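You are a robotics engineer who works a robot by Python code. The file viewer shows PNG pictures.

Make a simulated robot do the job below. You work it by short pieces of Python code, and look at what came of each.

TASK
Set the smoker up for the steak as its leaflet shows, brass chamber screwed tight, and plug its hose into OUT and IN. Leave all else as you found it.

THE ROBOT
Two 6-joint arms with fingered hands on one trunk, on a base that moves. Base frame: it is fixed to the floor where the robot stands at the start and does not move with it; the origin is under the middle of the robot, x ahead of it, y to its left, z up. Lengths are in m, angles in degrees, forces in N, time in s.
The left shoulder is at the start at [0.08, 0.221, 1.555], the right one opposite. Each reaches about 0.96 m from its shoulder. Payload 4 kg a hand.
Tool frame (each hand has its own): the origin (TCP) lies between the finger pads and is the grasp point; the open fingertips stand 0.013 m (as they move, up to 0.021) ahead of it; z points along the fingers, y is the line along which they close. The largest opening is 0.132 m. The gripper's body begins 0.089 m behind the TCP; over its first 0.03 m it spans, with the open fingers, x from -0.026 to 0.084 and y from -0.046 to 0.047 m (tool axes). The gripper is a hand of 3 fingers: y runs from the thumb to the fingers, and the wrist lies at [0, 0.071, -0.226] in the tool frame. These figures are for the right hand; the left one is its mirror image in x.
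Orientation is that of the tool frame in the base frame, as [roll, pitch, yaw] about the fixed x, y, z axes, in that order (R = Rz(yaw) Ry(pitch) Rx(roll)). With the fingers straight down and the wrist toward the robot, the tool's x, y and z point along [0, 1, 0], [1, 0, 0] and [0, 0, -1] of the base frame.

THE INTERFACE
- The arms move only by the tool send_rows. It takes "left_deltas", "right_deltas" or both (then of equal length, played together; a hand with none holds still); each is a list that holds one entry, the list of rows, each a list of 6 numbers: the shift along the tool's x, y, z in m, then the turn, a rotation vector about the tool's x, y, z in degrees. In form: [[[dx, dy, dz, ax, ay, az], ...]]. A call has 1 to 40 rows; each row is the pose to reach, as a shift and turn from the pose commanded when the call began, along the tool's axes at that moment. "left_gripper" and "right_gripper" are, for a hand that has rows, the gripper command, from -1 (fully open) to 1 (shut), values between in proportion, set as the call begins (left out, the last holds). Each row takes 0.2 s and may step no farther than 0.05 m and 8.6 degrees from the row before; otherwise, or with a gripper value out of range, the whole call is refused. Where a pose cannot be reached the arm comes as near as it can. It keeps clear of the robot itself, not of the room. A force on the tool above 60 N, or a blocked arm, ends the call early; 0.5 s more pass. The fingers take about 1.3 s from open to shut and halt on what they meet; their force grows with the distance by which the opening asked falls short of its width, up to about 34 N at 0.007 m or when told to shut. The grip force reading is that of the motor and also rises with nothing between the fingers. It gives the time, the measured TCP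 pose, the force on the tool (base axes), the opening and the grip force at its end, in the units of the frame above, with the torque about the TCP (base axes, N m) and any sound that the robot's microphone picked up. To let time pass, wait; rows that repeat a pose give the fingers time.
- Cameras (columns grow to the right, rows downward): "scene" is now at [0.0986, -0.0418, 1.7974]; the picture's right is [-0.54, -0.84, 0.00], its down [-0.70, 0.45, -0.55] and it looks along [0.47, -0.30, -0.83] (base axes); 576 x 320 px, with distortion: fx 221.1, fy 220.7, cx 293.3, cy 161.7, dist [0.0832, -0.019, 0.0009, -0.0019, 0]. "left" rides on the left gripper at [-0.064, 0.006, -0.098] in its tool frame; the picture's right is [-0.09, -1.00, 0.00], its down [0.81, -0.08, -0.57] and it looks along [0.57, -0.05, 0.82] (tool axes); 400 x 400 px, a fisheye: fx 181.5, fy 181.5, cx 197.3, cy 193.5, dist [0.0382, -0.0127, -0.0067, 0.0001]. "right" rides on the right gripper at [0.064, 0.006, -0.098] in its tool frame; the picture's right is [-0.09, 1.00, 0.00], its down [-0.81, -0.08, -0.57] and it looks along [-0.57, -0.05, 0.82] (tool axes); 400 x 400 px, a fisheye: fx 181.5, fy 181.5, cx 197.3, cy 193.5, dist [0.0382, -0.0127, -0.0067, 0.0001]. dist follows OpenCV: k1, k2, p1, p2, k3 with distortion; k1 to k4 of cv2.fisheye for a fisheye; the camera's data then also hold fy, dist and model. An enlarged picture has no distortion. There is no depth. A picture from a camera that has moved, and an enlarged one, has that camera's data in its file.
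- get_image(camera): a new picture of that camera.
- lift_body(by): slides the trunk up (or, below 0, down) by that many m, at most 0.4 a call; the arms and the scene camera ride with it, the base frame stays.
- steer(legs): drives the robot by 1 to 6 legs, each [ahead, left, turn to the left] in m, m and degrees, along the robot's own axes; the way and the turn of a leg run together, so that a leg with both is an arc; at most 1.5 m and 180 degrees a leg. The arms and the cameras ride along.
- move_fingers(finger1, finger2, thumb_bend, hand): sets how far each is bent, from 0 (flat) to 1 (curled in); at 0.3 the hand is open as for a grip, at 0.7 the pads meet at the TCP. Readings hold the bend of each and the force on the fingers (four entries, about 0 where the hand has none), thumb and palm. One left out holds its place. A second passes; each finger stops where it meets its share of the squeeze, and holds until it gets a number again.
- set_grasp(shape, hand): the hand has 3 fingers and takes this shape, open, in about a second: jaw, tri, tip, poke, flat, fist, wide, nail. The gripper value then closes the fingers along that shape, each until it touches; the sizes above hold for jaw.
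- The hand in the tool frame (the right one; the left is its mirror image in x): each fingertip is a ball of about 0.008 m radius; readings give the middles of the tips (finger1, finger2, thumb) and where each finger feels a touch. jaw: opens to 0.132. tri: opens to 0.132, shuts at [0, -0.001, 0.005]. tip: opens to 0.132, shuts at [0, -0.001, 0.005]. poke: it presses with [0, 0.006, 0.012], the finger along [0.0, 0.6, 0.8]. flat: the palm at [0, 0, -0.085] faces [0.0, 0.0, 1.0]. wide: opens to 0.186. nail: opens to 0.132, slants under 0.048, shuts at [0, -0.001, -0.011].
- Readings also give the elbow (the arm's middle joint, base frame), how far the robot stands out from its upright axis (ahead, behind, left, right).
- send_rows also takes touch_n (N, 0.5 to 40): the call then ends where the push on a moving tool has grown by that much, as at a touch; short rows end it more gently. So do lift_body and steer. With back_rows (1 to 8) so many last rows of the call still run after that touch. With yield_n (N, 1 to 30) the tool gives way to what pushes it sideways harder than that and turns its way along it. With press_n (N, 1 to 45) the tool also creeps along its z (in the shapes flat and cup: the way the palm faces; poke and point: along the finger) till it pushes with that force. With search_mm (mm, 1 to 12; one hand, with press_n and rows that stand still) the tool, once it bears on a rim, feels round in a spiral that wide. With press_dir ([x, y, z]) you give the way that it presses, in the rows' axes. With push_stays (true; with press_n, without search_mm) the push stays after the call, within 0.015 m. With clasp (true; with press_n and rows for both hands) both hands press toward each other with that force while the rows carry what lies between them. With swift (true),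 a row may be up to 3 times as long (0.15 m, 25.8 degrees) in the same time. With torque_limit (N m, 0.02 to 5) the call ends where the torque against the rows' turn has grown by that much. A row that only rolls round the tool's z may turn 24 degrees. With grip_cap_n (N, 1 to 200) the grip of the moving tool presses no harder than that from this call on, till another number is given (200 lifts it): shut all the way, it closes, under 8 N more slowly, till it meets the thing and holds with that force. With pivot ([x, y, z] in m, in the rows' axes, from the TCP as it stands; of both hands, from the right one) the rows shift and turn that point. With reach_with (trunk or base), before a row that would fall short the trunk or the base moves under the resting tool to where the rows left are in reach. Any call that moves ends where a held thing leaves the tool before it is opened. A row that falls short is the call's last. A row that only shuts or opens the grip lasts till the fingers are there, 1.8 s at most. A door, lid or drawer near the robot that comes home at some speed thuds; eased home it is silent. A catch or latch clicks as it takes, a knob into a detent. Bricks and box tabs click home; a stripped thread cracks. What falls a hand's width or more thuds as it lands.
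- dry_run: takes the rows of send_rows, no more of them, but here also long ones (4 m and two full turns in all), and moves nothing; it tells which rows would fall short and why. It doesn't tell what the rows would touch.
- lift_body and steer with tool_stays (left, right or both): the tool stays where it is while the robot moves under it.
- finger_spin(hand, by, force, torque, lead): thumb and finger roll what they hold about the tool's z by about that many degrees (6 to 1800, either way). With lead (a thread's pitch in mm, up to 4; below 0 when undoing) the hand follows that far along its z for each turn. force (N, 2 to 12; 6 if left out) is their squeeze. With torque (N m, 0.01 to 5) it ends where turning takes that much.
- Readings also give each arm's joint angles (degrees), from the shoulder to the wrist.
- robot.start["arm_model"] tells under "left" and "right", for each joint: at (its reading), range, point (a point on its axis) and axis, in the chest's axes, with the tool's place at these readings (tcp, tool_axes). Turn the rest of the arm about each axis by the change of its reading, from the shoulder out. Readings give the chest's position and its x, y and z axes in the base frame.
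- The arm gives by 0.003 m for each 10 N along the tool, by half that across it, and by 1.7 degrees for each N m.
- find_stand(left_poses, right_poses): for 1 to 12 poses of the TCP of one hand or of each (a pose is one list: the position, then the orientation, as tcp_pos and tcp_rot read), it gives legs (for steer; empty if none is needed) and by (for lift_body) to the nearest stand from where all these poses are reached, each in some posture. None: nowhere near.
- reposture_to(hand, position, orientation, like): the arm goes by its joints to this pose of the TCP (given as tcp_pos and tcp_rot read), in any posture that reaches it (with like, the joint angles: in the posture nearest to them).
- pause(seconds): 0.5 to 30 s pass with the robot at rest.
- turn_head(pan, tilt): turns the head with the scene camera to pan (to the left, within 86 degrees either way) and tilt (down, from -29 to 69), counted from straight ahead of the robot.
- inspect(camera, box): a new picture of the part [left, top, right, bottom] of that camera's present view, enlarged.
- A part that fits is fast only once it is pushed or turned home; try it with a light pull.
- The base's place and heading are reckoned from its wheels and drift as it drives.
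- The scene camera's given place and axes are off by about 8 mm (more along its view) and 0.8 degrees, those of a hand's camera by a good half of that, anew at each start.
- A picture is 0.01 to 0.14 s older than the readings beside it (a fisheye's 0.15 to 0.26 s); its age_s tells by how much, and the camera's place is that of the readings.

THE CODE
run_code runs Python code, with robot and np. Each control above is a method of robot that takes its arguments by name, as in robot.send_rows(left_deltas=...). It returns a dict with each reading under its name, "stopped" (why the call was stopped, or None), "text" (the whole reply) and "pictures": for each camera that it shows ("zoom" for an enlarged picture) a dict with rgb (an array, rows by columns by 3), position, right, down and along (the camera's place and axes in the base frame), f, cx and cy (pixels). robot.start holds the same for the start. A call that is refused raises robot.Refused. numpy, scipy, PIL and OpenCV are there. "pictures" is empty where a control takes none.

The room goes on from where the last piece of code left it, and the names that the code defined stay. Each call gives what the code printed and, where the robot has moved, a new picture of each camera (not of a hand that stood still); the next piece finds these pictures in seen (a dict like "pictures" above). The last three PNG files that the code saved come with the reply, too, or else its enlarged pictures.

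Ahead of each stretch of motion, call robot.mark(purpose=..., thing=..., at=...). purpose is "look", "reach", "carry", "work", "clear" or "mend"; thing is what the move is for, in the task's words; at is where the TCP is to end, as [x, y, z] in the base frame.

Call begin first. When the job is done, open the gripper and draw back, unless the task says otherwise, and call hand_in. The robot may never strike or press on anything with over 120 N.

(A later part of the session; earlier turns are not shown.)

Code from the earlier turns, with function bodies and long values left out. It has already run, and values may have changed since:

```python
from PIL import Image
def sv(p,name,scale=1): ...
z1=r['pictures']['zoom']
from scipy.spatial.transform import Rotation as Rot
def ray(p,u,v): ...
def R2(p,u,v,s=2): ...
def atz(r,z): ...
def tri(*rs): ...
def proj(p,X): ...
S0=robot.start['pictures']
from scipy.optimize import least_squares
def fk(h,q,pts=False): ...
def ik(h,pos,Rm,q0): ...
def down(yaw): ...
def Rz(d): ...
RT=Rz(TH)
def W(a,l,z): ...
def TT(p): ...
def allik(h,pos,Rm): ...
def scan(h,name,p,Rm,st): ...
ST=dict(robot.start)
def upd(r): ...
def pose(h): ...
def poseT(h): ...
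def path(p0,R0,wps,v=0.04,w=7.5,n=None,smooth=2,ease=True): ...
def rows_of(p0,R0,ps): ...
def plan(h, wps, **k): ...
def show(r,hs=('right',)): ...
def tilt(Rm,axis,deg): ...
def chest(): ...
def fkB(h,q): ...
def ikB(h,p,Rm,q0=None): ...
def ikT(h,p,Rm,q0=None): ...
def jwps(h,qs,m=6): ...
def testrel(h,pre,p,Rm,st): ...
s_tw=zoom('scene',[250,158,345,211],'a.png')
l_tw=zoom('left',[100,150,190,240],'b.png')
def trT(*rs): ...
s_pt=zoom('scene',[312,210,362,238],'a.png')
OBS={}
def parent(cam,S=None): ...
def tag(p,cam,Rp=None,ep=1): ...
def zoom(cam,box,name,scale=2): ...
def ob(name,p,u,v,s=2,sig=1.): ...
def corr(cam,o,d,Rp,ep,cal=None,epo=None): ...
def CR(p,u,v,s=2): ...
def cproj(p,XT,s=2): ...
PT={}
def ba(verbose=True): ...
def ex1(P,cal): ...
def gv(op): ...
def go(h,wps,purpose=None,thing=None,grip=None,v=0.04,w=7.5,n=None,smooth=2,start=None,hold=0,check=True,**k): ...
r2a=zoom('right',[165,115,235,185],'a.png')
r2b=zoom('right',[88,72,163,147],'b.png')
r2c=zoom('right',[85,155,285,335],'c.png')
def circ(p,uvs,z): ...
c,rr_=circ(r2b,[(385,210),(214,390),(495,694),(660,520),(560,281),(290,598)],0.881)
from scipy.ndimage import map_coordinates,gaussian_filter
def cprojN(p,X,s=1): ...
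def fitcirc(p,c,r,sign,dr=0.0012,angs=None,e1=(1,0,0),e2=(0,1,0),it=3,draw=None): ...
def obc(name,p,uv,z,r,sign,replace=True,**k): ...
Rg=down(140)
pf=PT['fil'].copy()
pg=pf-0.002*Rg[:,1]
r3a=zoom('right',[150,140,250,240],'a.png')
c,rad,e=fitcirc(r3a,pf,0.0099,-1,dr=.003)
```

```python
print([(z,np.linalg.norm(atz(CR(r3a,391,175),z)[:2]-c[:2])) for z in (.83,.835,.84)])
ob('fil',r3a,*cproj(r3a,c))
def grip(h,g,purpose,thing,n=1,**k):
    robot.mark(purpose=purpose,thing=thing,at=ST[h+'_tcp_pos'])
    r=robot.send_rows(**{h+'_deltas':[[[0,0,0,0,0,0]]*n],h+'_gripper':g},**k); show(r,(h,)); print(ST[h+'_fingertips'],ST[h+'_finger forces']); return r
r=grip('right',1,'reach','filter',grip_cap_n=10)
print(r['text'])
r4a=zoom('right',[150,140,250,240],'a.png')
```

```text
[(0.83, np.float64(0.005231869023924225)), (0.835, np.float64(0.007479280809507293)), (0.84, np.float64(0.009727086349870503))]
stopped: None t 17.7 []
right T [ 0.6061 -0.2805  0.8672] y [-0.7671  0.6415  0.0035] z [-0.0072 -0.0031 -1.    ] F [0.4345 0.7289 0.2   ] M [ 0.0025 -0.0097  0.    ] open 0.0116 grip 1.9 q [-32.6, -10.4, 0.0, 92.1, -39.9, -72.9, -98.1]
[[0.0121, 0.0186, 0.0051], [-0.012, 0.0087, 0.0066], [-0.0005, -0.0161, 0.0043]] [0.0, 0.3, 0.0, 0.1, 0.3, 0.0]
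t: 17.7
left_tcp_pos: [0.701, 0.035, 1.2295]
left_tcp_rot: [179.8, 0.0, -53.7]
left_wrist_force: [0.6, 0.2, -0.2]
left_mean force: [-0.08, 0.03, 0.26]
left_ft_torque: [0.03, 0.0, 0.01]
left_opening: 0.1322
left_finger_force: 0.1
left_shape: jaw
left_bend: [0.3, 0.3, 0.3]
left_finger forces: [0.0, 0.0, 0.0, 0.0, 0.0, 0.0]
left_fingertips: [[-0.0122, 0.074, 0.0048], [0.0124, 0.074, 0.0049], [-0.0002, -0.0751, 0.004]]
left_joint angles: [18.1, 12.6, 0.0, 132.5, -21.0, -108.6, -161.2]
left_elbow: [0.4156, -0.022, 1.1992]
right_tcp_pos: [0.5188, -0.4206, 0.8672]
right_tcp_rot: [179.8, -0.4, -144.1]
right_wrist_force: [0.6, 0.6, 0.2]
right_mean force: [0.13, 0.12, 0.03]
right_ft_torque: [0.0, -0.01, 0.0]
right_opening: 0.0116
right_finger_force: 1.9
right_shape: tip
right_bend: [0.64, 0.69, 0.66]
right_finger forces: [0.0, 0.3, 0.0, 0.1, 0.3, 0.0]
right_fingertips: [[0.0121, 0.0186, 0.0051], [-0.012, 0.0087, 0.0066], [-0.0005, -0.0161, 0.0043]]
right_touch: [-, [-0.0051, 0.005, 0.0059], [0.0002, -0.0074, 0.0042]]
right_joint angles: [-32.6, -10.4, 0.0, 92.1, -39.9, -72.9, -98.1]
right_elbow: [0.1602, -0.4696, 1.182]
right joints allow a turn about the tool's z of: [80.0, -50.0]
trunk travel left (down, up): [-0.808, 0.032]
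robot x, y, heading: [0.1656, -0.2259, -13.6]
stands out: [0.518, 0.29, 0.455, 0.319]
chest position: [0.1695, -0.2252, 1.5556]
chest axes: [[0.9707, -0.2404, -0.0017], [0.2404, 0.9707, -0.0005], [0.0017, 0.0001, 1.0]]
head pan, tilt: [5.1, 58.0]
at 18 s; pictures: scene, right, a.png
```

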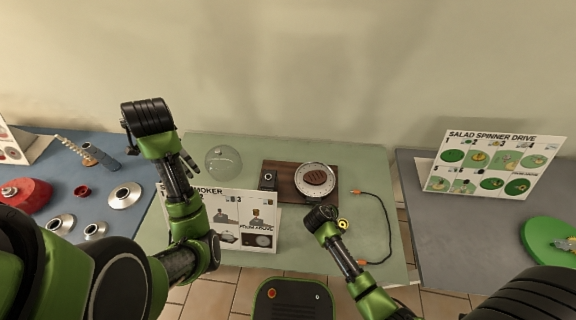

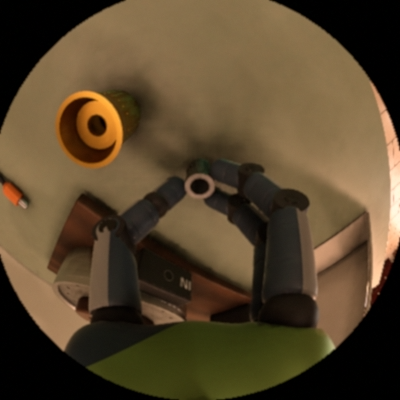

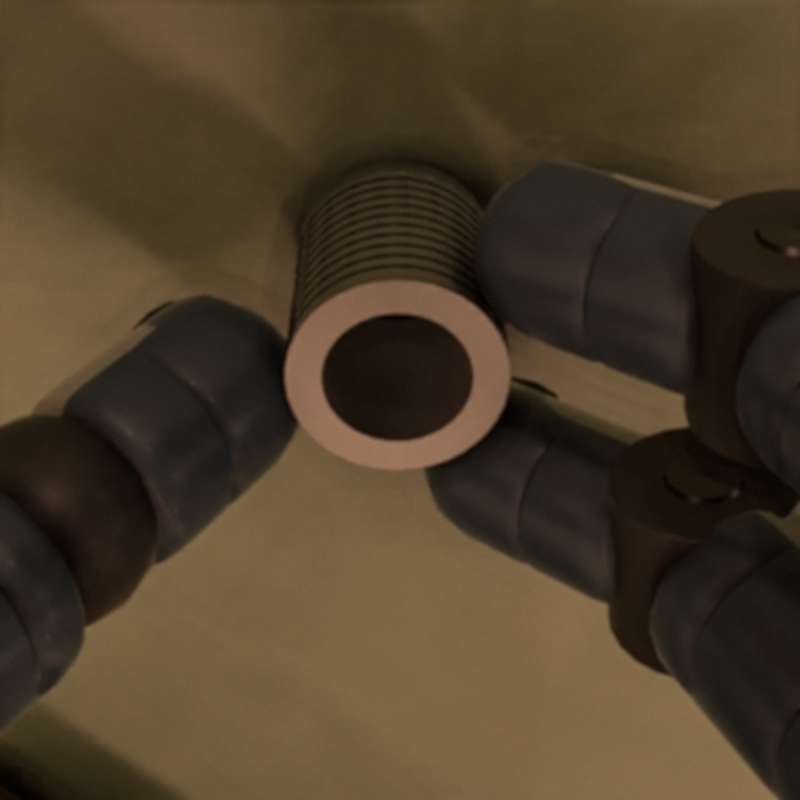

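```python
r=robot.get_image(camera='right');print(r['text']);upd(r)
r4a=zoom('right',[150,140,250,240],'a.png')
c,rad,e=fitcirc(r4a,atz(CR(r4a,397,375),.8641),0.0099,-1,dr=.001);print(c,rad,e)
p,Rm=poseT('right');print(Rm.T@(c-p))
```

```text
taken
[ 0.6046 -0.2783  0.8641] 0.009908229014404872 3.3106235968582975e-05
[-0.0007  0.0026  0.0031]
at 18 s; pictures: a.png
```

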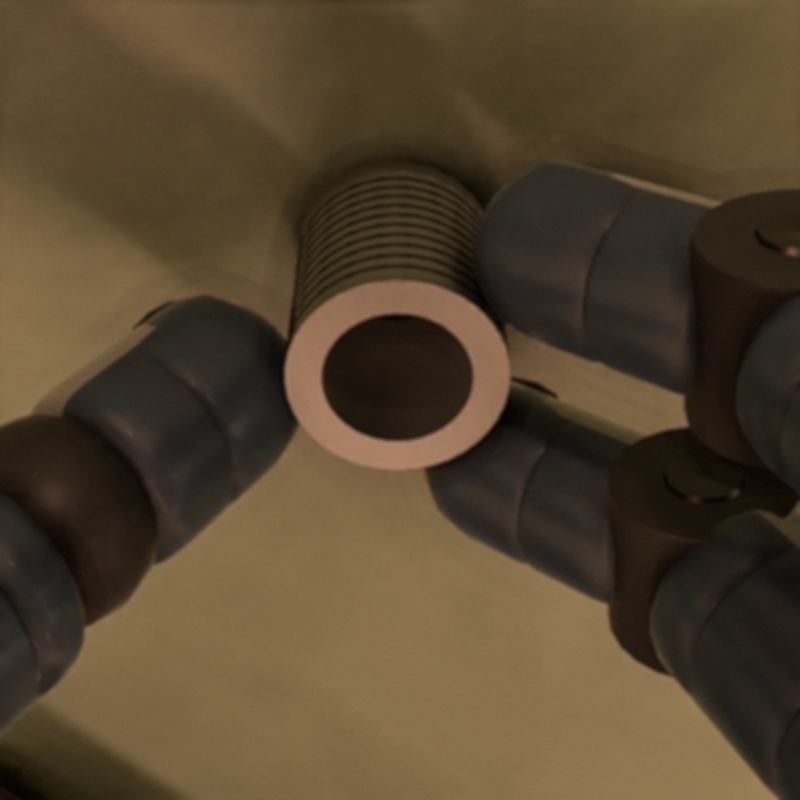

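```python
from PIL import ImageDraw
def sphere_outline(p,XT,r,s=2):
    o=CR(p,400,400)[0]; d=XT-o; D=np.linalg.norm(d); d/=D; e1=np.cross(d,[0.3,0.5,.8]);e1/=np.linalg.norm(e1);e2=np.cross(d,e1)
    c=XT-d*r*r/D; rr=r*np.sqrt(1-r*r/D/D)
    return [tuple(cproj(p,c+rr*(np.cos(a)*e1+np.sin(a)*e2),s)) for a in np.linspace(0,2*np.pi,60)]
def overlay_tips(p,h,name,tips=None,ps=None):
    im=Image.fromarray(np.clip(p['rgb']*1.7,0,255).astype('uint8')).resize((800,800),Image.LANCZOS);dr=ImageDraw.Draw(im)
    P,Rm=ps or poseT(h)
    for t in (tips or ST[h+'_fingertips']):
        X=P+Rm@np.array(t); dr.line(sphere_outline(p,X,0.008),fill=(0,255,255)); u,v=cproj(p,X); dr.ellipse([u-2,v-2,u+2,v+2],fill=(255,0,0)); print(u,v)
    im.save(name)
overlay_tips(r4a,'right','a.png')
tips4=ST['right_fingertips'];pose4=poseT('right')
```

```text
576.0773947817873 222.56305139871026
471.61697440132116 453.7317246607621
188.62806088237545 384.96324646229806
at 18 s; pictures: a.png
```

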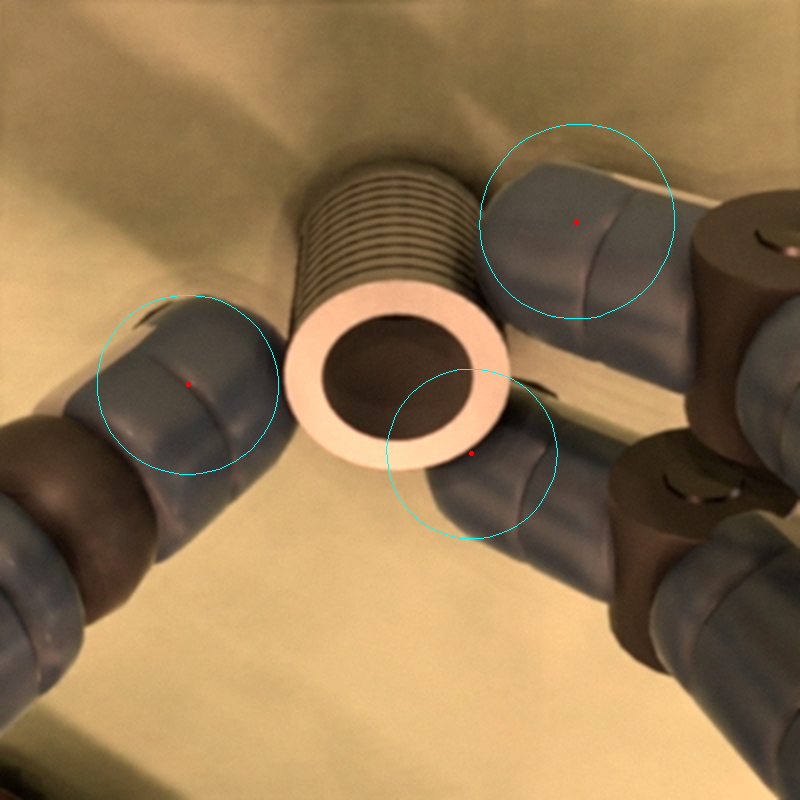

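```python
r=robot.pause(seconds=0.5);show(r);print(ST['right_fingertips'],ST['right_finger forces'],r.get('right_touch'),ST['right_bend'])
```

```text
stopped: None t 18.2 []
right T [ 0.6061 -0.2806  0.8671] y [-0.7671  0.6415  0.0035] z [-0.0072 -0.0031 -1.    ] F [-0.1472  0.5817  0.2   ] M [ 0.0292 -0.0339 -0.01  ] open 0.0105 grip 7.0 q [-32.6, -10.4, 0.0, 92.1, -39.9, -72.9, -98.1]
[[0.0115, 0.0169, 0.0046], [-0.0119, 0.0058, 0.004], [0.0, -0.0125, 0.0028]] [2.5, 0.9, 0.1, 0.0, 2.9, 0.1] [[0.0099, 0.0114, 0.0051], [-0.0049, 0.005, 0.005], [0.0014, -0.0055, 0.0039]] [0.64, 0.71, 0.67]
at 18 s; pictures: scene
```

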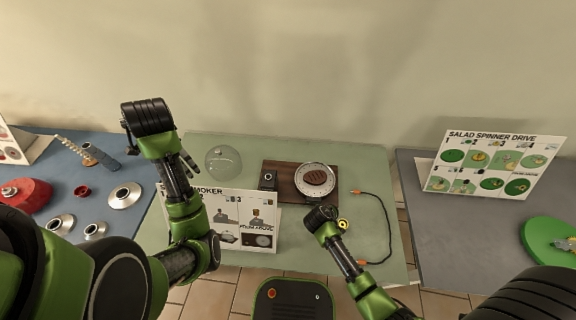

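```python
r4b=zoom('right',[150,140,250,240],'a.png')
c,rad,e=fitcirc(r4b,atz(CR(r4b,397,375),.8641),0.0099,-1,dr=.004);print(c,rad,e)
p,Rm=poseT('right');print(Rm.T@(c-p))
```

```text
[ 0.603  -0.2796  0.8641] 0.010047404775814698 8.555095466588822e-05
[0.0011 0.003  0.003 ]
at 18 s; pictures: a.png
```

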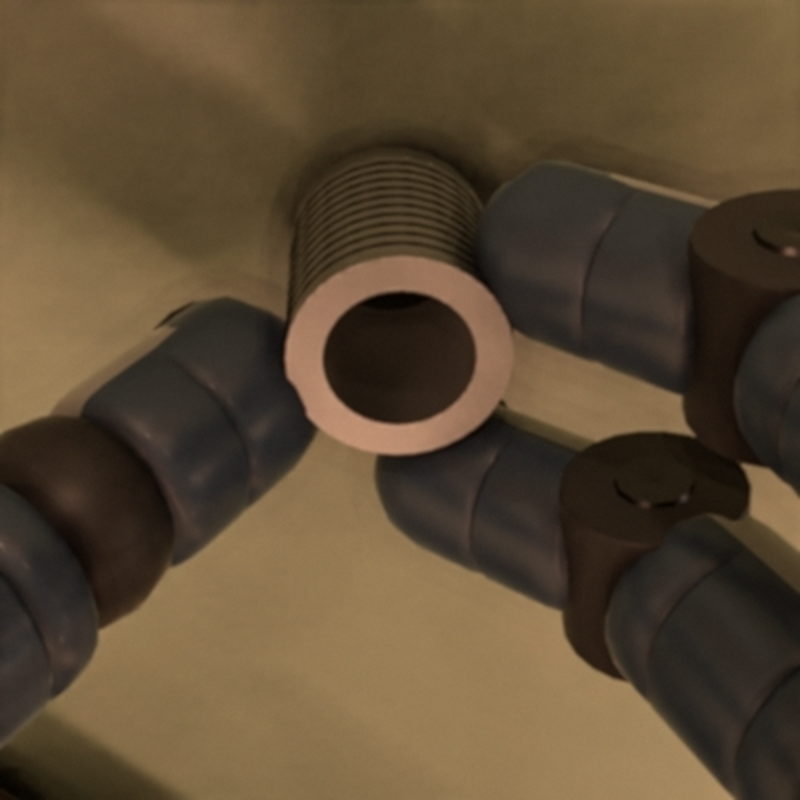

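```python
print('leaflet TR',tri(CR(z1,439,21,1),CR(s_tw,328,410)))
print('leaflet BR',atz(CR(z1,481,212,1),.839),'BL',atz(CR(z1,178,305,1),.839),'foot',atz(CR(s_tw,384,603),.841),atz(CR(l_tw,195,140),.841))
p,Rm=poseT('right'); sk=PT['sock']
tg=sk-Rg@np.array([0.001,0.003,0]); tg[2]=1.034
r=go('right',[(p+[0,0,0.05],Rg),((0.66,-0.25,0.99),Rg),((0.755,-0.15,1.045),Rg),(tg,Rg)],'carry','filter',v=0.035)
print(ST['right_fingertips'],ST['right_finger forces'])
r5=zoom('right',[140,110,260,230],'a.png')
```

```text
leaflet TR (array([ 0.6376, -0.0923,  1.0965]), [0.0009, 0.0009])
leaflet BR [ 0.4868 -0.0867  0.839 ] BL [0.4945 0.3258 0.839 ] foot [ 0.6762 -0.0916  0.841 ] [ 0.674  -0.0895  0.841 ]
stopped: stopped in row 9 (right hand): the held thing left the tool; the commanded pose is now the measured one t 20.4 []
right T [ 0.6909 -0.2185  1.0091] y [-0.7672  0.6414 -0.0017] z [ 0.0002 -0.0025 -1.    ] F [-0.2932  0.751  -0.3   ] M [-0.0025  0.0097  0.    ] open 0.0 grip 0.0 q [-33.6, 3.9, 0.0, 100.9, -38.3, -91.2, -111.8]
[[0.012, 0.0098, 0.0053], [-0.0118, 0.0039, 0.0053], [-0.0001, -0.0081, 0.0038]] [0.0, 0.0, 0.0, 0.1, 0.0, 0.1]
at 21 s; pictures: scene, right, a.png
```

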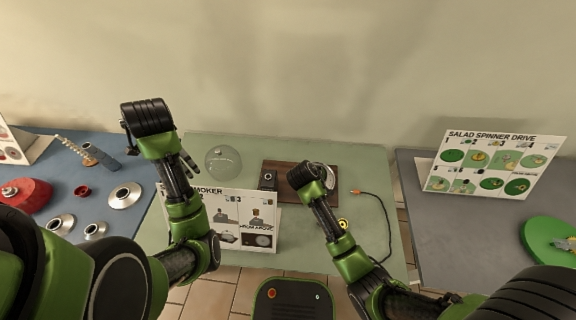

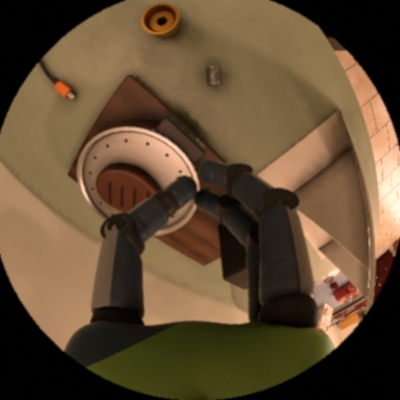

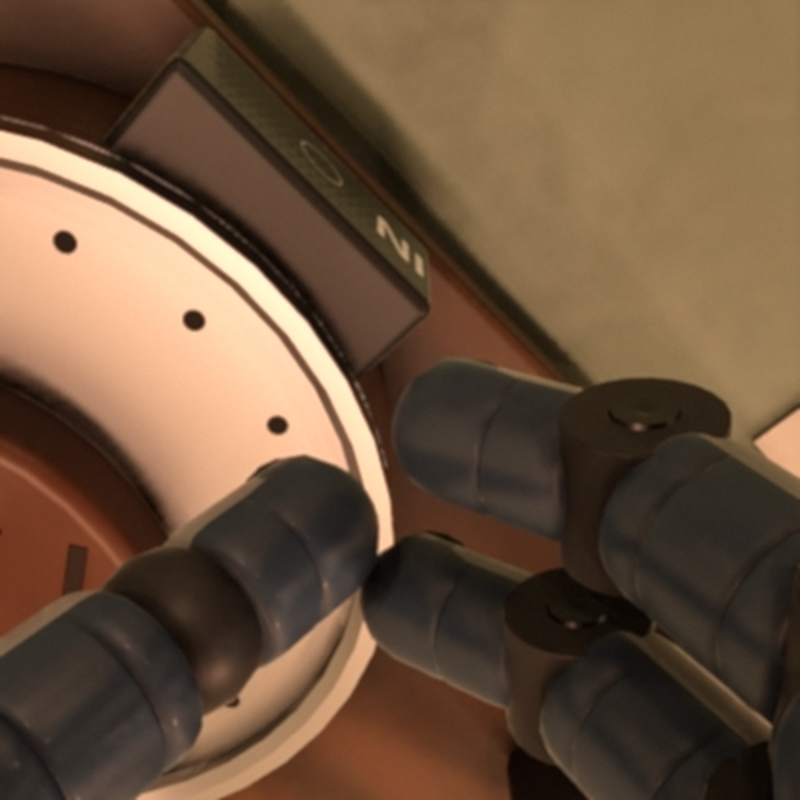

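```python
print(r['text'][:400])
r5b=zoom('right',[185,45,245,105],'a.png')
s5=zoom('scene',[300,205,360,240],'b.png')
r5c=zoom('right',[65,70,215,240],'c.png')
```

```text
t: 20.4
left_tcp_pos: [0.6995, 0.0352, 1.2304]
left_tcp_rot: [179.9, -0.1, -53.7]
left_wrist_force: [0.6, 0.4, -0.3]
left_ft_torque: [0.0, -0.01, -0.02]
left_opening: 0.1322
left_finger_force: 0.1
left_shape: jaw
left_bend: [0.3, 0.3, 0.3]
left_finger forces: [0.0, 0.0, 0.1, 0.1, 0.0, 0.0]
left_fingertips: [[-0.0122, 0.074, 0.0048], [0.0124, 0.074, 0.0049], [-0.0002, -0.0751, 0.004]]
left_joint an
at 23 s; pictures: a.png, b.png, c.png
```

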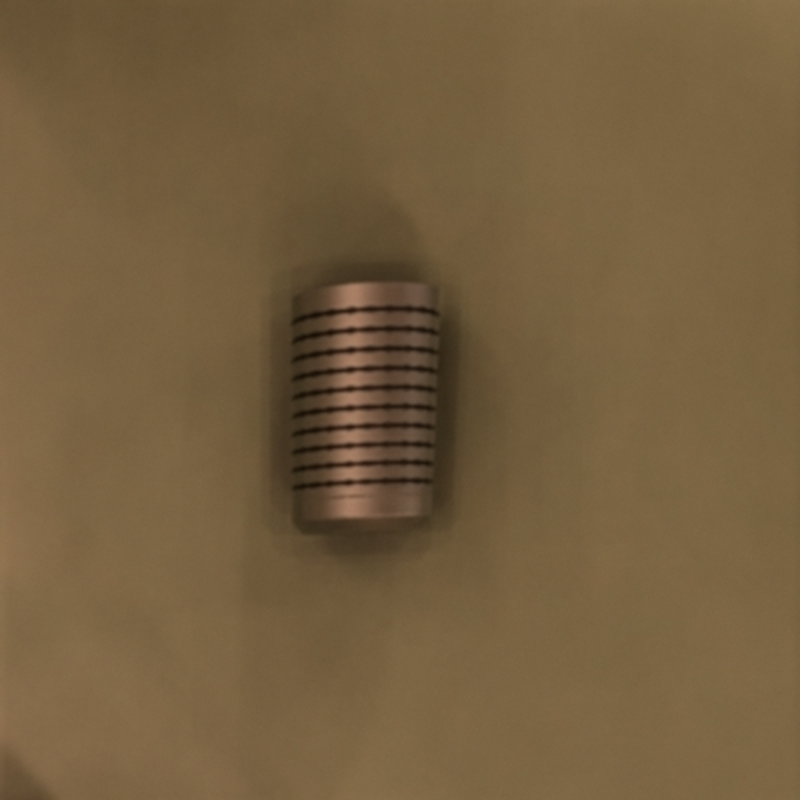

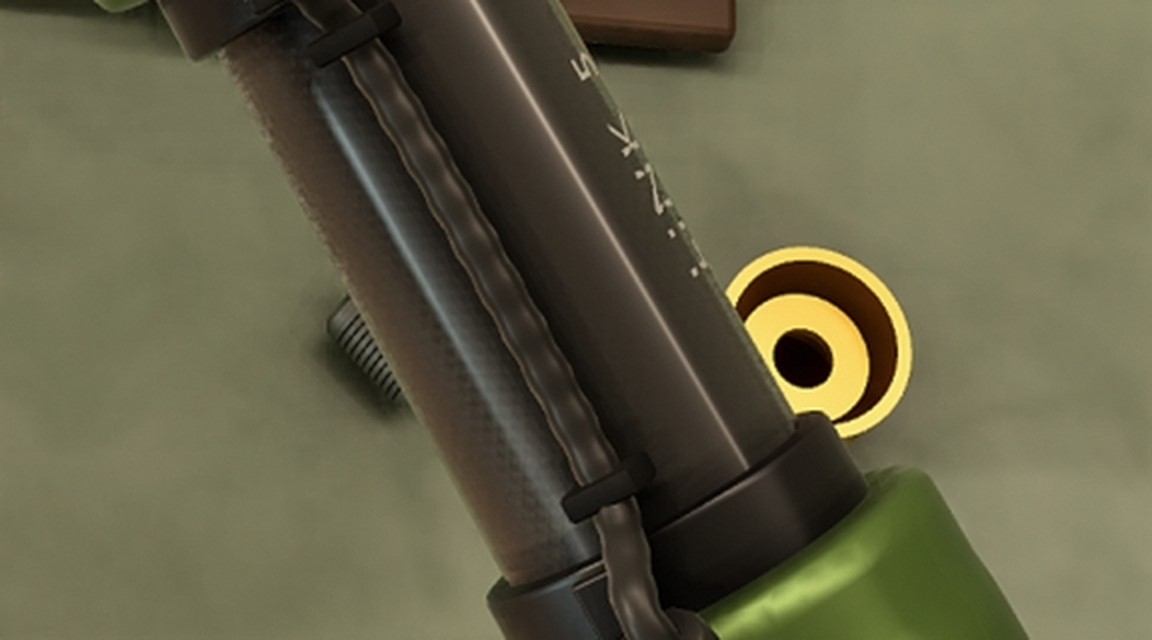

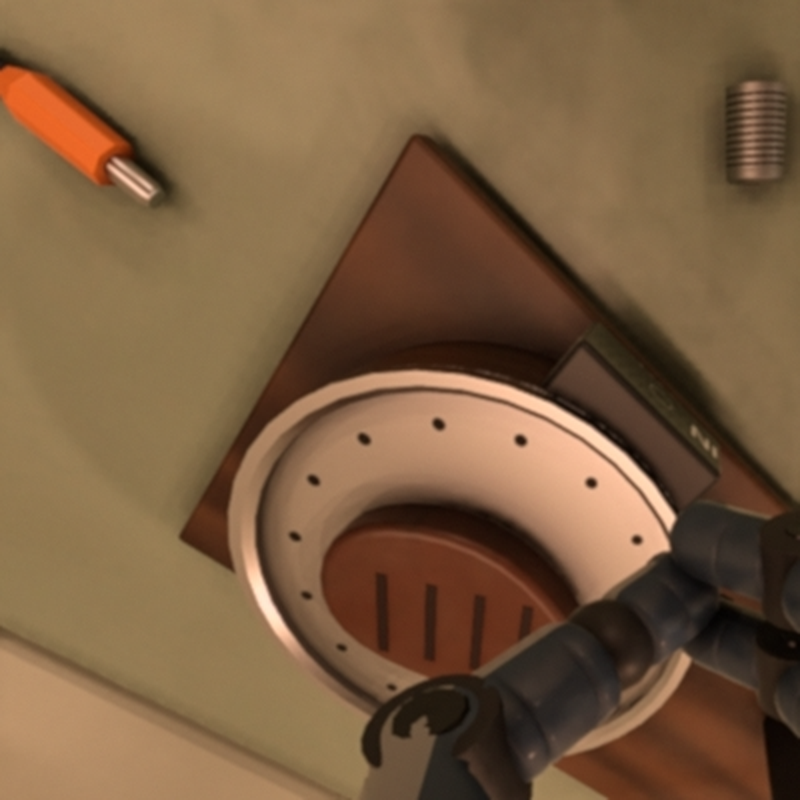

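```python
r6=zoom('right',[190,50,236,96],'a.png')
for i,uv in zip([0,1,2,3,4,5,6,7,8],[(392,687),(342,647),(306,595),(294,536),(313,480),(364,439),(438,424),(520,440),(591,483)]): print(i,uv,cproj(r5c,PT['d%d'%i]))
print(cproj(r5c,PT['d9']),cproj(r5c,PT['bBR']),cproj(r5c,PT['bFR']),cproj(r5,PT['IN']))
for z in(.84,.845,.85):
    A,B,C,D=[atz(CR(r5b,*uv),z) for uv in[(293,296),(439,288),(432,520),(294,528)]]
    print(z,np.linalg.norm(A-B),np.linalg.norm(C-D),np.linalg.norm(A-D),np.linalg.norm(B-C),(A+B+C+D)/4,(A+B-C-D)/2)
```

```text
0 (392, 687) [388.0447 683.9123]
1 (342, 647) [338.1799 643.5398]
2 (306, 595) [303.2304 590.9935]
3 (294, 536) [291.6738 531.7731]
4 (313, 480) [309.7688 475.2204]
5 (364, 439) [360.7184 433.3329]
6 (438, 424) [435.4891 419.1613]
7 (520, 440) [516.5437 435.782 ]
8 (591, 483) [587.5922 478.1424]
[633.3134 535.2319] [177.1652 532.6391] [414.6214 134.4104] [320.7859 178.1194]
0.84 0.02004696359679232 0.020339095604551057 0.02608364037442945 0.025949502628703686 [ 0.6177 -0.2608  0.84  ] [-0.0177 -0.0191  0.    ]
0.845 0.019671676451219533 0.01995833963140279 0.025595344234467726 0.025463717600784686 [ 0.6181 -0.2609  0.845 ] [-0.0173 -0.0187  0.    ]
0.85 0.019296389305646786 0.01957758365825465 0.025107048094506156 0.024977932572865614 [ 0.6186 -0.2609  0.85  ] [-0.017  -0.0184  0.    ]
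at 25 s; pictures: a.png
```

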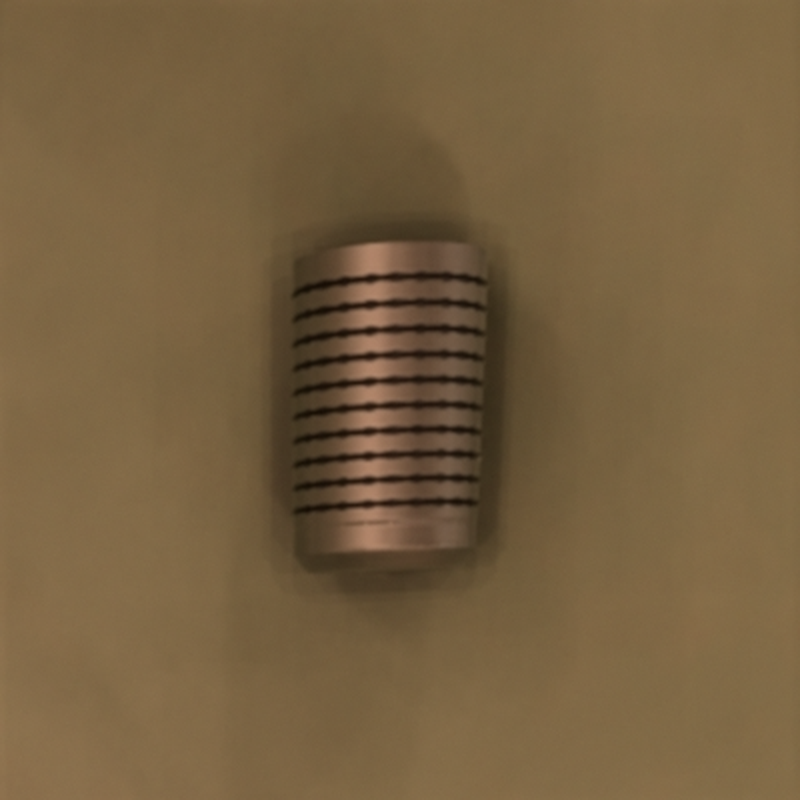

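```python
for i,uv in zip([0,1,2,3,4,5,6,7,8,9],[(392,687),(342,647),(306,595),(294,536),(313,480),(364,439),(438,424),(520,440),(591,483),(637,539)]): ob('d%d'%i,r5c,*uv)
ob('bBR',r5c,181,538);ob('bFR',r5c,418,138);ob('IN',r5,322,163)
ba(False)
for k in ('fil','ch','chh','IN','sock','bFR','bBL','knob','pAr','d0'): print(k,PT[k])
im=r6['rgb'][240:320,120:280].astype(float); im=np.clip((im-40)*3,0,255).astype('uint8'); Image.fromarray(im).resize((960,480),Image.BICUBIC).save('a.png')
A,B,C,D=[atz(CR(r6,*uv),.848) for uv in[(294,256),(487,246),(475,550),(295,562)]]
Fc=(A+B+C+D)/4; e=(A+B-C-D)/2; print(Fc,e,np.linalg.norm(e),np.linalg.norm(A-B))
e=(A-D)/np.linalg.norm(A-D)+(B-C)/np.linalg.norm(B-C); e/=np.linalg.norm(e); print(e,np.degrees(np.arctan2(e[1],e[0])))
al=np.radians(19.6); e_t=np.array([np.cos(al),np.sin(al),0]); u_t=np.array([-np.sin(al),np.cos(al),0])
def fromaxes(a_t,b_t,a_w,b_w):
    return np.c_[a_w,b_w,np.cross(a_w,b_w)]@np.c_[a_t,b_t,np.cross(a_t,b_t)].T
Rp=fromaxes(e_t,np.array([0,0,1.]),e,np.array([0,0,-1.])); print(Rp,np.degrees(np.arctan2(Rp[1,1],Rp[0,1])))
print(ikT('right',Fc,Rp))
for hd in (40,50,60,70,80):
    Rs=fromaxes(e_t,np.array([0,0,1.]),np.array([0,0,1.]),np.array([np.cos(np.radians(hd)),np.sin(np.radians(hd)),0]))
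    q,er=ikT('right',(0.75,-0.034,1.0),Rs,[-20,10,0,80,0,-60,60]); c,A_=chest(); print(hd,np.round(q),round(er,4),[TT(c+A_@x).round(3) for x in fk('right',q,1)[2][[3,5]]])
```

```text
scene [ 3.93   -2.5123 -4.3587] [0.3413 0.0992 0.4701]
left [ 0.13   -3.5565  2.2935] [ 0.2174 -0.0039 -0.6009]
right [ 0.6053  3.3133 -1.3281] [ 0.5483  0.1288 -0.0609]
{0: array([ 0.0018, -0.0048, -0.0013])}
fil [ 0.606  -0.2777  0.8634]
ch [ 0.6155 -0.3534  0.8806]
chh [ 0.6155 -0.3535  0.8678]
IN [ 0.6971 -0.2302  0.8734]
sock [ 0.7525 -0.0305  0.9876]
bFR [ 0.6993 -0.341   0.8498]
bBL [0.92   0.0325 0.8498]
knob [0.8836 0.2185 0.9644]
pAr [ 0.4872 -0.4499  0.8343]
d0 [ 0.8816 -0.2294  0.8948]
[ 0.6179 -0.2605  0.848 ] [-0.0172 -0.0184  0.    ] 0.025188074201127335 0.019534997252978963
[-0.6833 -0.7301  0.    ] -133.10207446434748
[[-0.3988 -0.917   0.    ]
 [-0.917   0.3988  0.    ]
 [ 0.      0.     -1.    ]] 156.49792553565257
(array([ -32.5075,   -9.3579,    0.    ,   87.7065,  -38.185 ,  -59.7273,
       -109.3834]), np.float64(2.0698958652016555e-11))
40 [-27.   3.   0.  66.  92. -49. -33.] 0.0 [array([ 0.349, -0.37 ,  1.184]), array([ 0.62 , -0.23 ,  1.024])]
50 [-22.   7.   0.  60.  87. -63. -34.] 0.0 [array([ 0.377, -0.364,  1.189]), array([ 0.656, -0.25 ,  1.024])]
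60 [-18.  13.   0.  52.  83. -76. -38.] 0.0 [array([ 0.415, -0.357,  1.2  ]), array([ 0.695, -0.263,  1.024])]
70 [-16.  22.   0.  39.  78. -86. -44.] 0.0 [array([ 0.466, -0.348,  1.222]), array([ 0.735, -0.269,  1.024])]
80 [-15.  37.   0.  12.  72. -91. -57.] 0.0212 [array([ 0.545, -0.329,  1.28 ]), array([ 0.772, -0.268,  1.028])]
at 25 s; pictures: a.png
```

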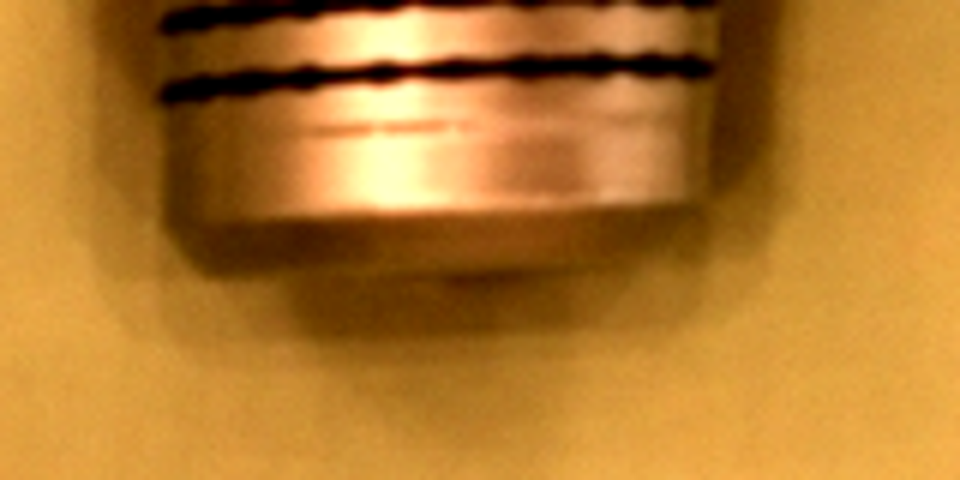

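```python
M_t=np.array([-0.006,0,0.005])
pg=Fc+0.003*e-Rp@M_t; print(pg)
r=go('right',[((0.64,-0.25,0.94),down(150)),(pg+[0,0,0.025],Rp)],'mend','filter',grip=gv(0.04),v=0.035)
print(ST['right_fingertips'],ST['right_bend'])
r7=zoom('right',[150,120,250,220],'a.png')
overlay_tips(r7,'right','a.png')
```

```text
[ 0.6135 -0.2682  0.853 ]
stopped: None t 29.3 []
right T [ 0.6102 -0.2696  0.877 ] y [-0.9171  0.3987  0.    ] z [-0.0028 -0.0064 -1.    ] F [ 0.1939  0.0491 -0.1   ] M [0.0048 0.0218 0.02  ] open 0.0399 grip 0.1 q [-32.2, -12.1, 0.0, 95.3, -36.7, -63.7, -113.1]
[[0.0121, 0.0278, 0.0048], [-0.0122, 0.0259, 0.0044], [0.0007, -0.0292, 0.004]] [0.58, 0.58, 0.58]
681.5557219103151 390.5888196104448
652.9990830552083 625.41927803129
49.67215040719964 558.3238284265854
at 29 s; pictures: scene, right, a.png
```

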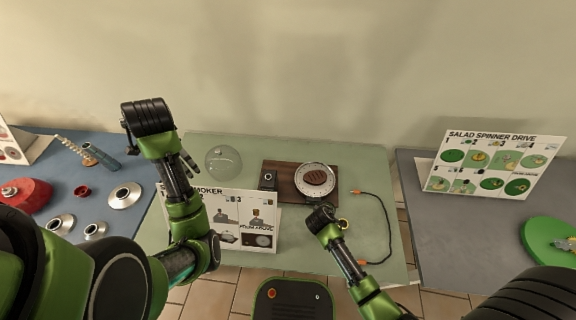

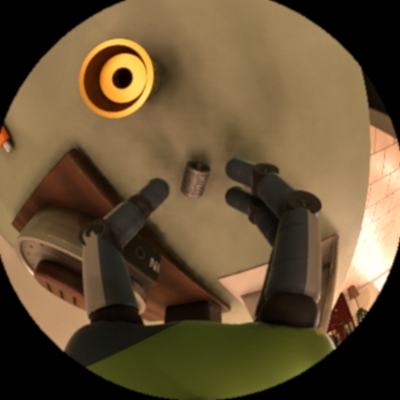

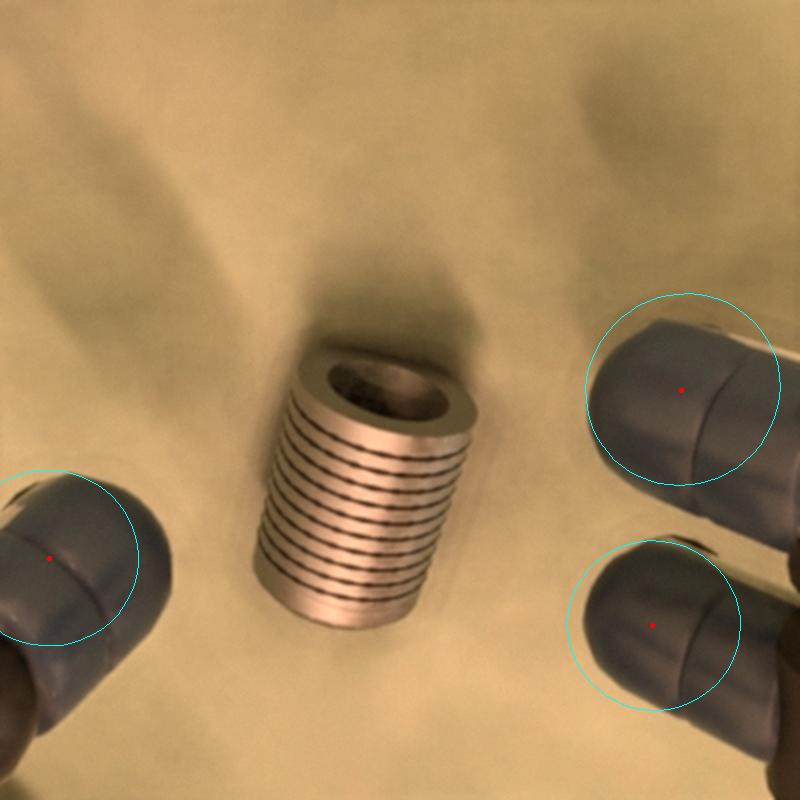

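```python
def inTool(h,X): 
    p,Rm=poseT(h); return Rm.T@(np.array(X)-p)
for z in(.845,.848,.851):
    A,B,C,D=[atz(CR(r7,*uv),z) for uv in[(297,373),(478,413),(415,600),(254,562)]]
    T_=atz(CR(r7,388,391),z)
    ee=(A-D)/np.linalg.norm(A-D)+(B-C)/np.linalg.norm(B-C); ee/=np.linalg.norm(ee)
    print(z,'w',np.linalg.norm(A-B),np.linalg.norm(C-D),'top',T_,inTool('right',T_),'e',poseT('right')[1].T@ee,'prev top',Fc+e*.0126)
```

```text
0.845 w 0.019967336036977826 0.019549241202657684 top [ 0.608  -0.2698  0.845 ] [0.0008 0.0019 0.032 ] e [0.9429 0.333  0.0066] prev top [ 0.6093 -0.2697  0.848 ]
0.848 w 0.01951018137838902 0.01910165887764839 top [ 0.6073 -0.2711  0.848 ] [0.0023 0.002  0.029 ] e [0.9429 0.333  0.0066] prev top [ 0.6093 -0.2697  0.848 ]
0.851 w 0.01905302671980014 0.01865407655263913 top [ 0.6066 -0.2723  0.851 ] [0.0038 0.0022 0.026 ] e [0.9429 0.333  0.0066] prev top [ 0.6093 -0.2697  0.848 ]
at 29 s; pictures: none, as the robot has not moved
```

```python
def rel(h,rows,purpose,thing,g=None,**k):
    p,Rm=pose(h); robot.mark(purpose=purpose,thing=thing,at=(p+Rm@np.array(rows[-1][:3])).round(4).tolist())
    a={h+'_deltas':[[list(map(float,x))+[0.]*(6-len(x)) for x in rows]]}
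    if g is not None: a[h+'_gripper']=g
    r=robot.send_rows(**a,**k); show(r,(h,)); print(ST[h+'_fingertips'],ST[h+'_finger forces'],r.get(h+'_touch')); return r
zs=[.005,.01,.015,.02,.023]+list(np.arange(.0245,.0335,.001))
rows=[[-.0017*min(1,z/.015),-.0017*min(1,z/.015),z] for z in zs]; rows.append(rows[-1][:2]+[zs[-1]-0.002])
r=rel('right',rows,'mend','filter',touch_n=2.5,back_rows=1)
r8=zoom('right',[150,140,250,240],'a.png')
overlay_tips(r8,'right','a.png')
```

```text
stopped: None t 31.8 []
right T [ 0.6143 -0.268   0.8561] y [-0.9171  0.3987  0.    ] z [-0.0028 -0.0064 -1.    ] F [0.7966 1.3362 0.4   ] M [-0.0025  0.0097 -0.03  ] open 0.0404 grip 0.0 q [-32.1, -10.8, 0.0, 90.6, -37.7, -60.9, -110.9]
[[0.0121, 0.0278, 0.0048], [-0.0122, 0.0259, 0.0044], [0.0007, -0.0292, 0.004]] [0.0, 0.0, 0.1, 0.0, 0.0, 0.0] None
696.9640532226053 205.97547773624103
667.0721331378865 447.9576084773869
50.310922254371064 378.1816316783412
at 32 s; pictures: scene, right, a.png
```

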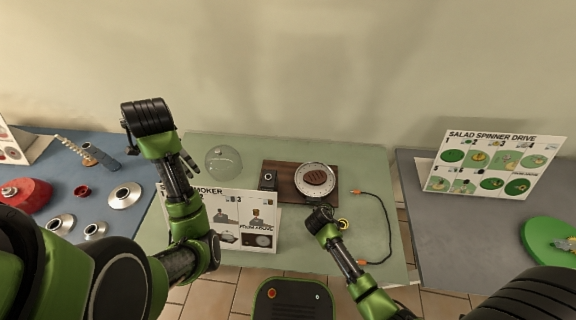

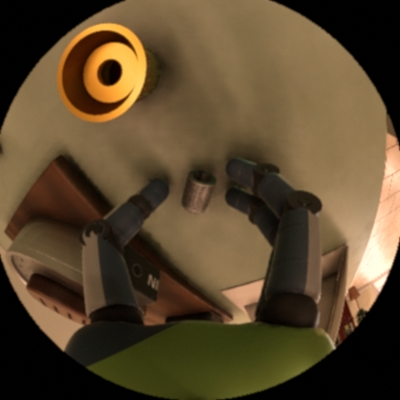

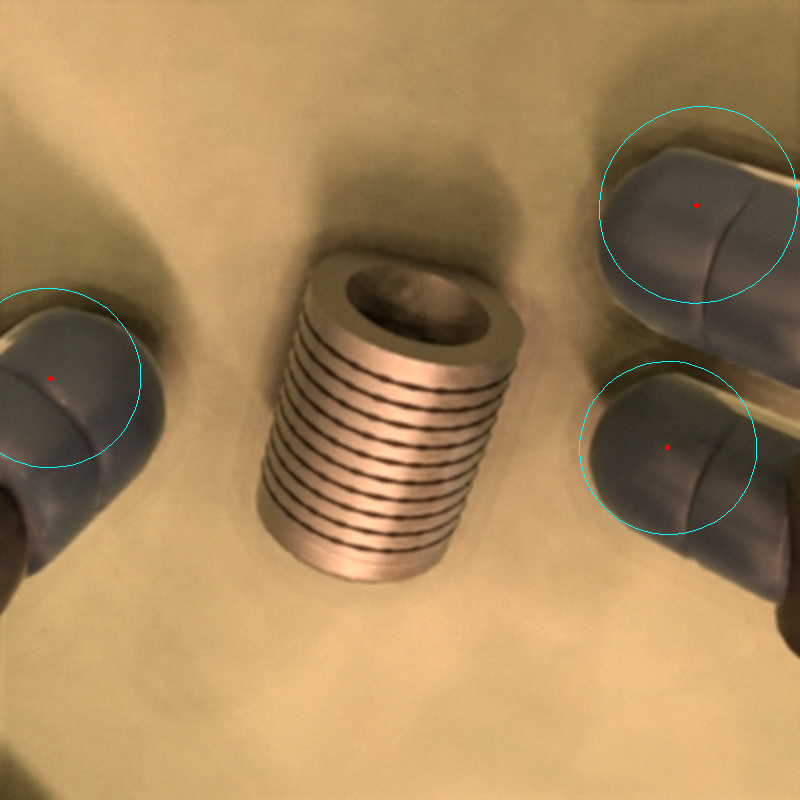

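```python
print([l for l in r['text'].split('\n') if not l.startswith(('left','right_'))])
CT={}
for h in('left','right'):
    Rm=Rot.from_euler('xyz',robot.start[h+'_tcp_rot'],degrees=True).as_matrix(); q=S0[h]
    CT[h]=(Rm.T@(q['position']-np.array(robot.start[h+'_tcp_pos'])),Rm.T@np.c_[q['right'],q['down'],q['along']])
print(CT)
def toolpose(h):
    q=robot.get_image(camera=h)['pictures'][h]
    Rm=np.c_[q['right'],q['down'],q['along']]@CT[h][1].T; U,_,V=np.linalg.svd(Rm);Rm=U@V
    return RT.T@(q['position']-Rm@CT[h][0]),RT.T@Rm
tp=toolpose('right');print(tp[0],poseT('right')[0],tp[1][:,2])
r8=zoom('right',[150,140,250,240],'a.png');overlay_tips(r8,'right','a.png',ps=tp)
for z in(.845,.848,.851):
    A,B,C,D=[atz(CR(r8,*uv),z) for uv in[(307,282),(523,332),(446,552),(257,503)]]
    T_=atz(CR(r8,417,304),z)
    print(z,'w',np.linalg.norm(A-B),np.linalg.norm(C-D),'top',T_,tp[1].T@(T_-tp[0]))
```

```text
['t: 31.8', "right joints allow a turn about the tool's z of: [100.0, -40.0]", 'a touch in row 7; it went on from row 15', 'trunk travel left (down, up): [-0.808, 0.032]', 'robot x, y, heading: [0.1656, -0.2259, -13.6]', 'stands out: [0.518, 0.29, 0.455, 0.319]', 'chest position: [0.1696, -0.2253, 1.5555]', 'chest axes: [[0.9707, -0.2404, -0.0017], [0.2404, 0.9707, -0.0005], [0.0018, 0.0001, 1.0]]', 'head pan, tilt: [5.1, 58.0]']
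{'left': (array([-0.0643,  0.0051, -0.0986]), array([[-0.0949,  0.8151,  0.5716],
       [-0.9955, -0.0785, -0.0533],
       [ 0.0013, -0.574 ,  0.8188]])), 'right': (array([ 0.0627,  0.0048, -0.0988]), array([[-0.0925, -0.8154, -0.5716],
       [ 0.9957, -0.0763, -0.0523],
       [-0.0011, -0.5739,  0.8189]]))}
[ 0.6149 -0.2695  0.8555] [ 0.6143 -0.268   0.8561] [-0.0028 -0.005  -1.    ]
682.2062923252482 192.00346100234134
653.2021281477855 435.7976257735763
35.576554311823884 363.80508886300214
0.845 w 0.020630466857540514 0.020371862973693457 top [ 0.6102 -0.2677  0.845 ] [0.0001 0.005  0.0105]
0.848 w 0.020073048675290573 0.01982143205488513 top [ 0.6095 -0.2692  0.848 ] [0.0018 0.0051 0.0075]
0.851 w 0.01951563049304079 0.019271001136076923 top [ 0.6087 -0.2707  0.851 ] [0.0036 0.0052 0.0045]
at 32 s; pictures: a.png
```

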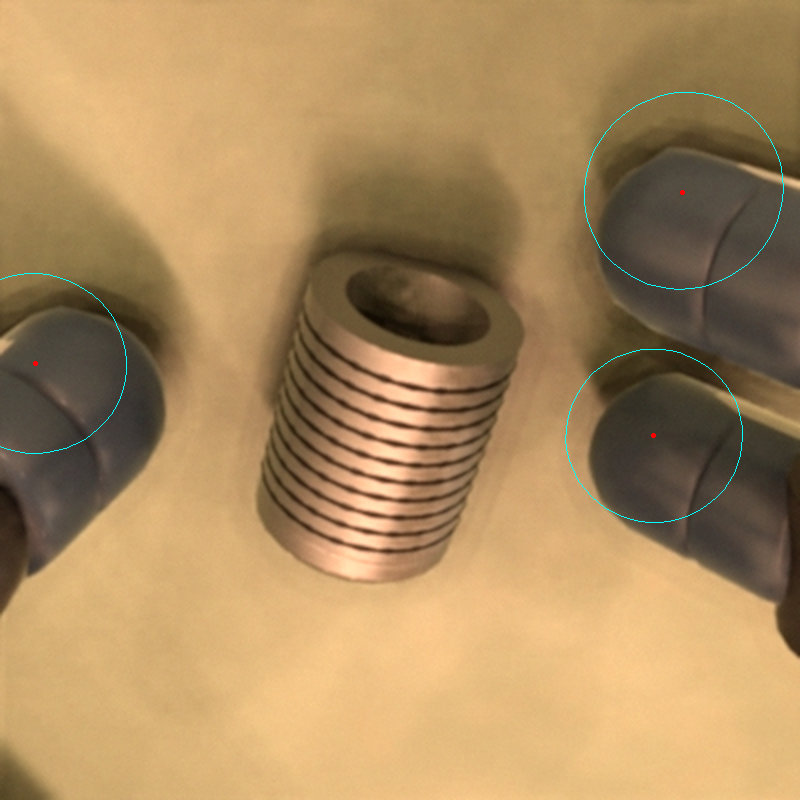

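```python
CT['right']=(np.array([0.064,0.006,-0.098]),CT['right'][1]);CT['left']=(np.array([-0.064,0.006,-0.098]),CT['left'][1])
tp8=toolpose('right')
r=rel('right',[list(0.003*e_t+[0,0,0.0003])],'mend','filter',grip_cap_n=12)
r=robot.move_fingers(finger2=0.72,thumb_bend=0.72,hand='right');show(r);print(ST['right_fingertips'],ST['right_finger forces'],r.get('right_touch'),ST['right_bend'])
r9=zoom('right',[150,140,250,240],'a.png')
```

```text
stopped: None t 32.3 []
right T [ 0.6117 -0.2708  0.8553] y [-0.9171  0.3987  0.    ] z [-0.0028 -0.0064 -1.    ] F [0.1939 0.0491 0.1   ] M [-0.0145 -0.0243  0.02  ] open 0.0404 grip 0.0 q [-32.0, -11.1, 0.0, 90.9, -37.7, -60.8, -110.9]
[[0.0121, 0.0278, 0.0048], [-0.0122, 0.0259, 0.0044], [0.0007, -0.0292, 0.004]] [0.1, 0.1, 0.0, 0.1, 0.0, 0.0] None
stopped: None t 33.6 []
right T [ 0.612  -0.2708  0.8557] y [-0.9164  0.4004  0.0017] z [-0.0037 -0.0041 -1.    ] F [1.3818 0.2465 2.5   ] M [ 0.0339  0.0292 -0.02  ] open 0.0249 grip 8.3 q [-32.0, -11.1, 0.0, 91.0, -37.7, -60.8, -111.0]
[[0.0121, 0.0278, 0.0048], [-0.012, 0.0198, 0.0073], [0.0001, -0.0102, 0.0045]] [0.0, 9.3, 0.1, 0.1, 7.5, 0.1] [None, [-0.0101, 0.0149, 0.0097], [-0.0022, -0.0041, 0.0035]] [0.58, 0.63, 0.69]
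at 34 s; pictures: scene, right, a.png
```

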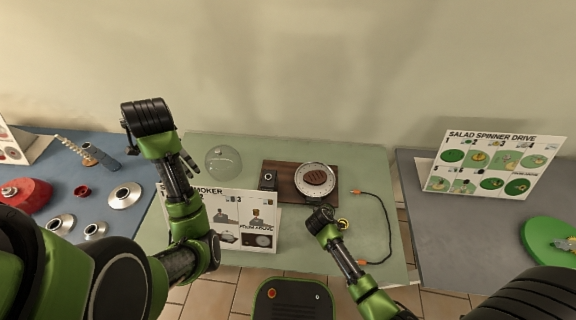

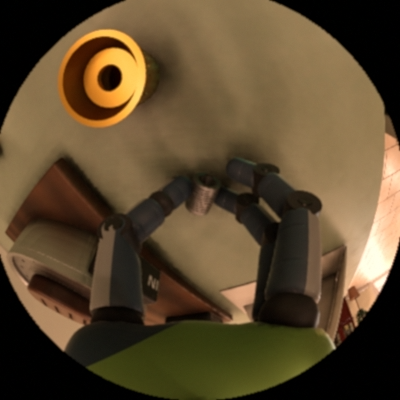

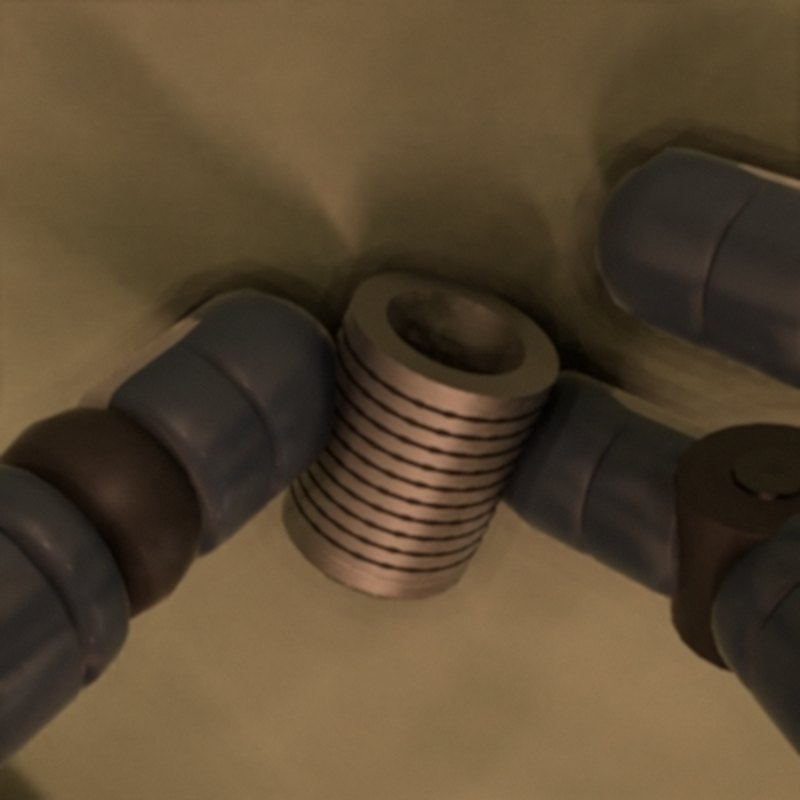

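```python
r=rel('right',[[0,0,-.003],[0,0,-.007],[0,0,-.011]],'mend','filter')
r10=zoom('right',[150,140,250,240],'a.png')
```

```text
stopped: None t 34.6 []
right T [ 0.6124 -0.2704  0.8664] y [-0.9157  0.402   0.0017] z [-0.0044 -0.0057 -1.    ] F [-1.286   0.1904  0.    ] M [-0.0001  0.0412  0.03  ] open 0.0202 grip 9.0 q [-32.0, -11.7, 0.0, 93.3, -37.1, -62.3, -112.2]
[[0.0121, 0.0278, 0.0048], [-0.0115, 0.0229, 0.0079], [-0.0001, -0.0047, 0.0021]] [0.1, 8.7, 0.0, 0.0, 8.6, 0.1] [None, [-0.0093, 0.0193, 0.0068], [-0.0032, 0.0009, 0.0028]]
at 35 s; pictures: scene, right, a.png
```

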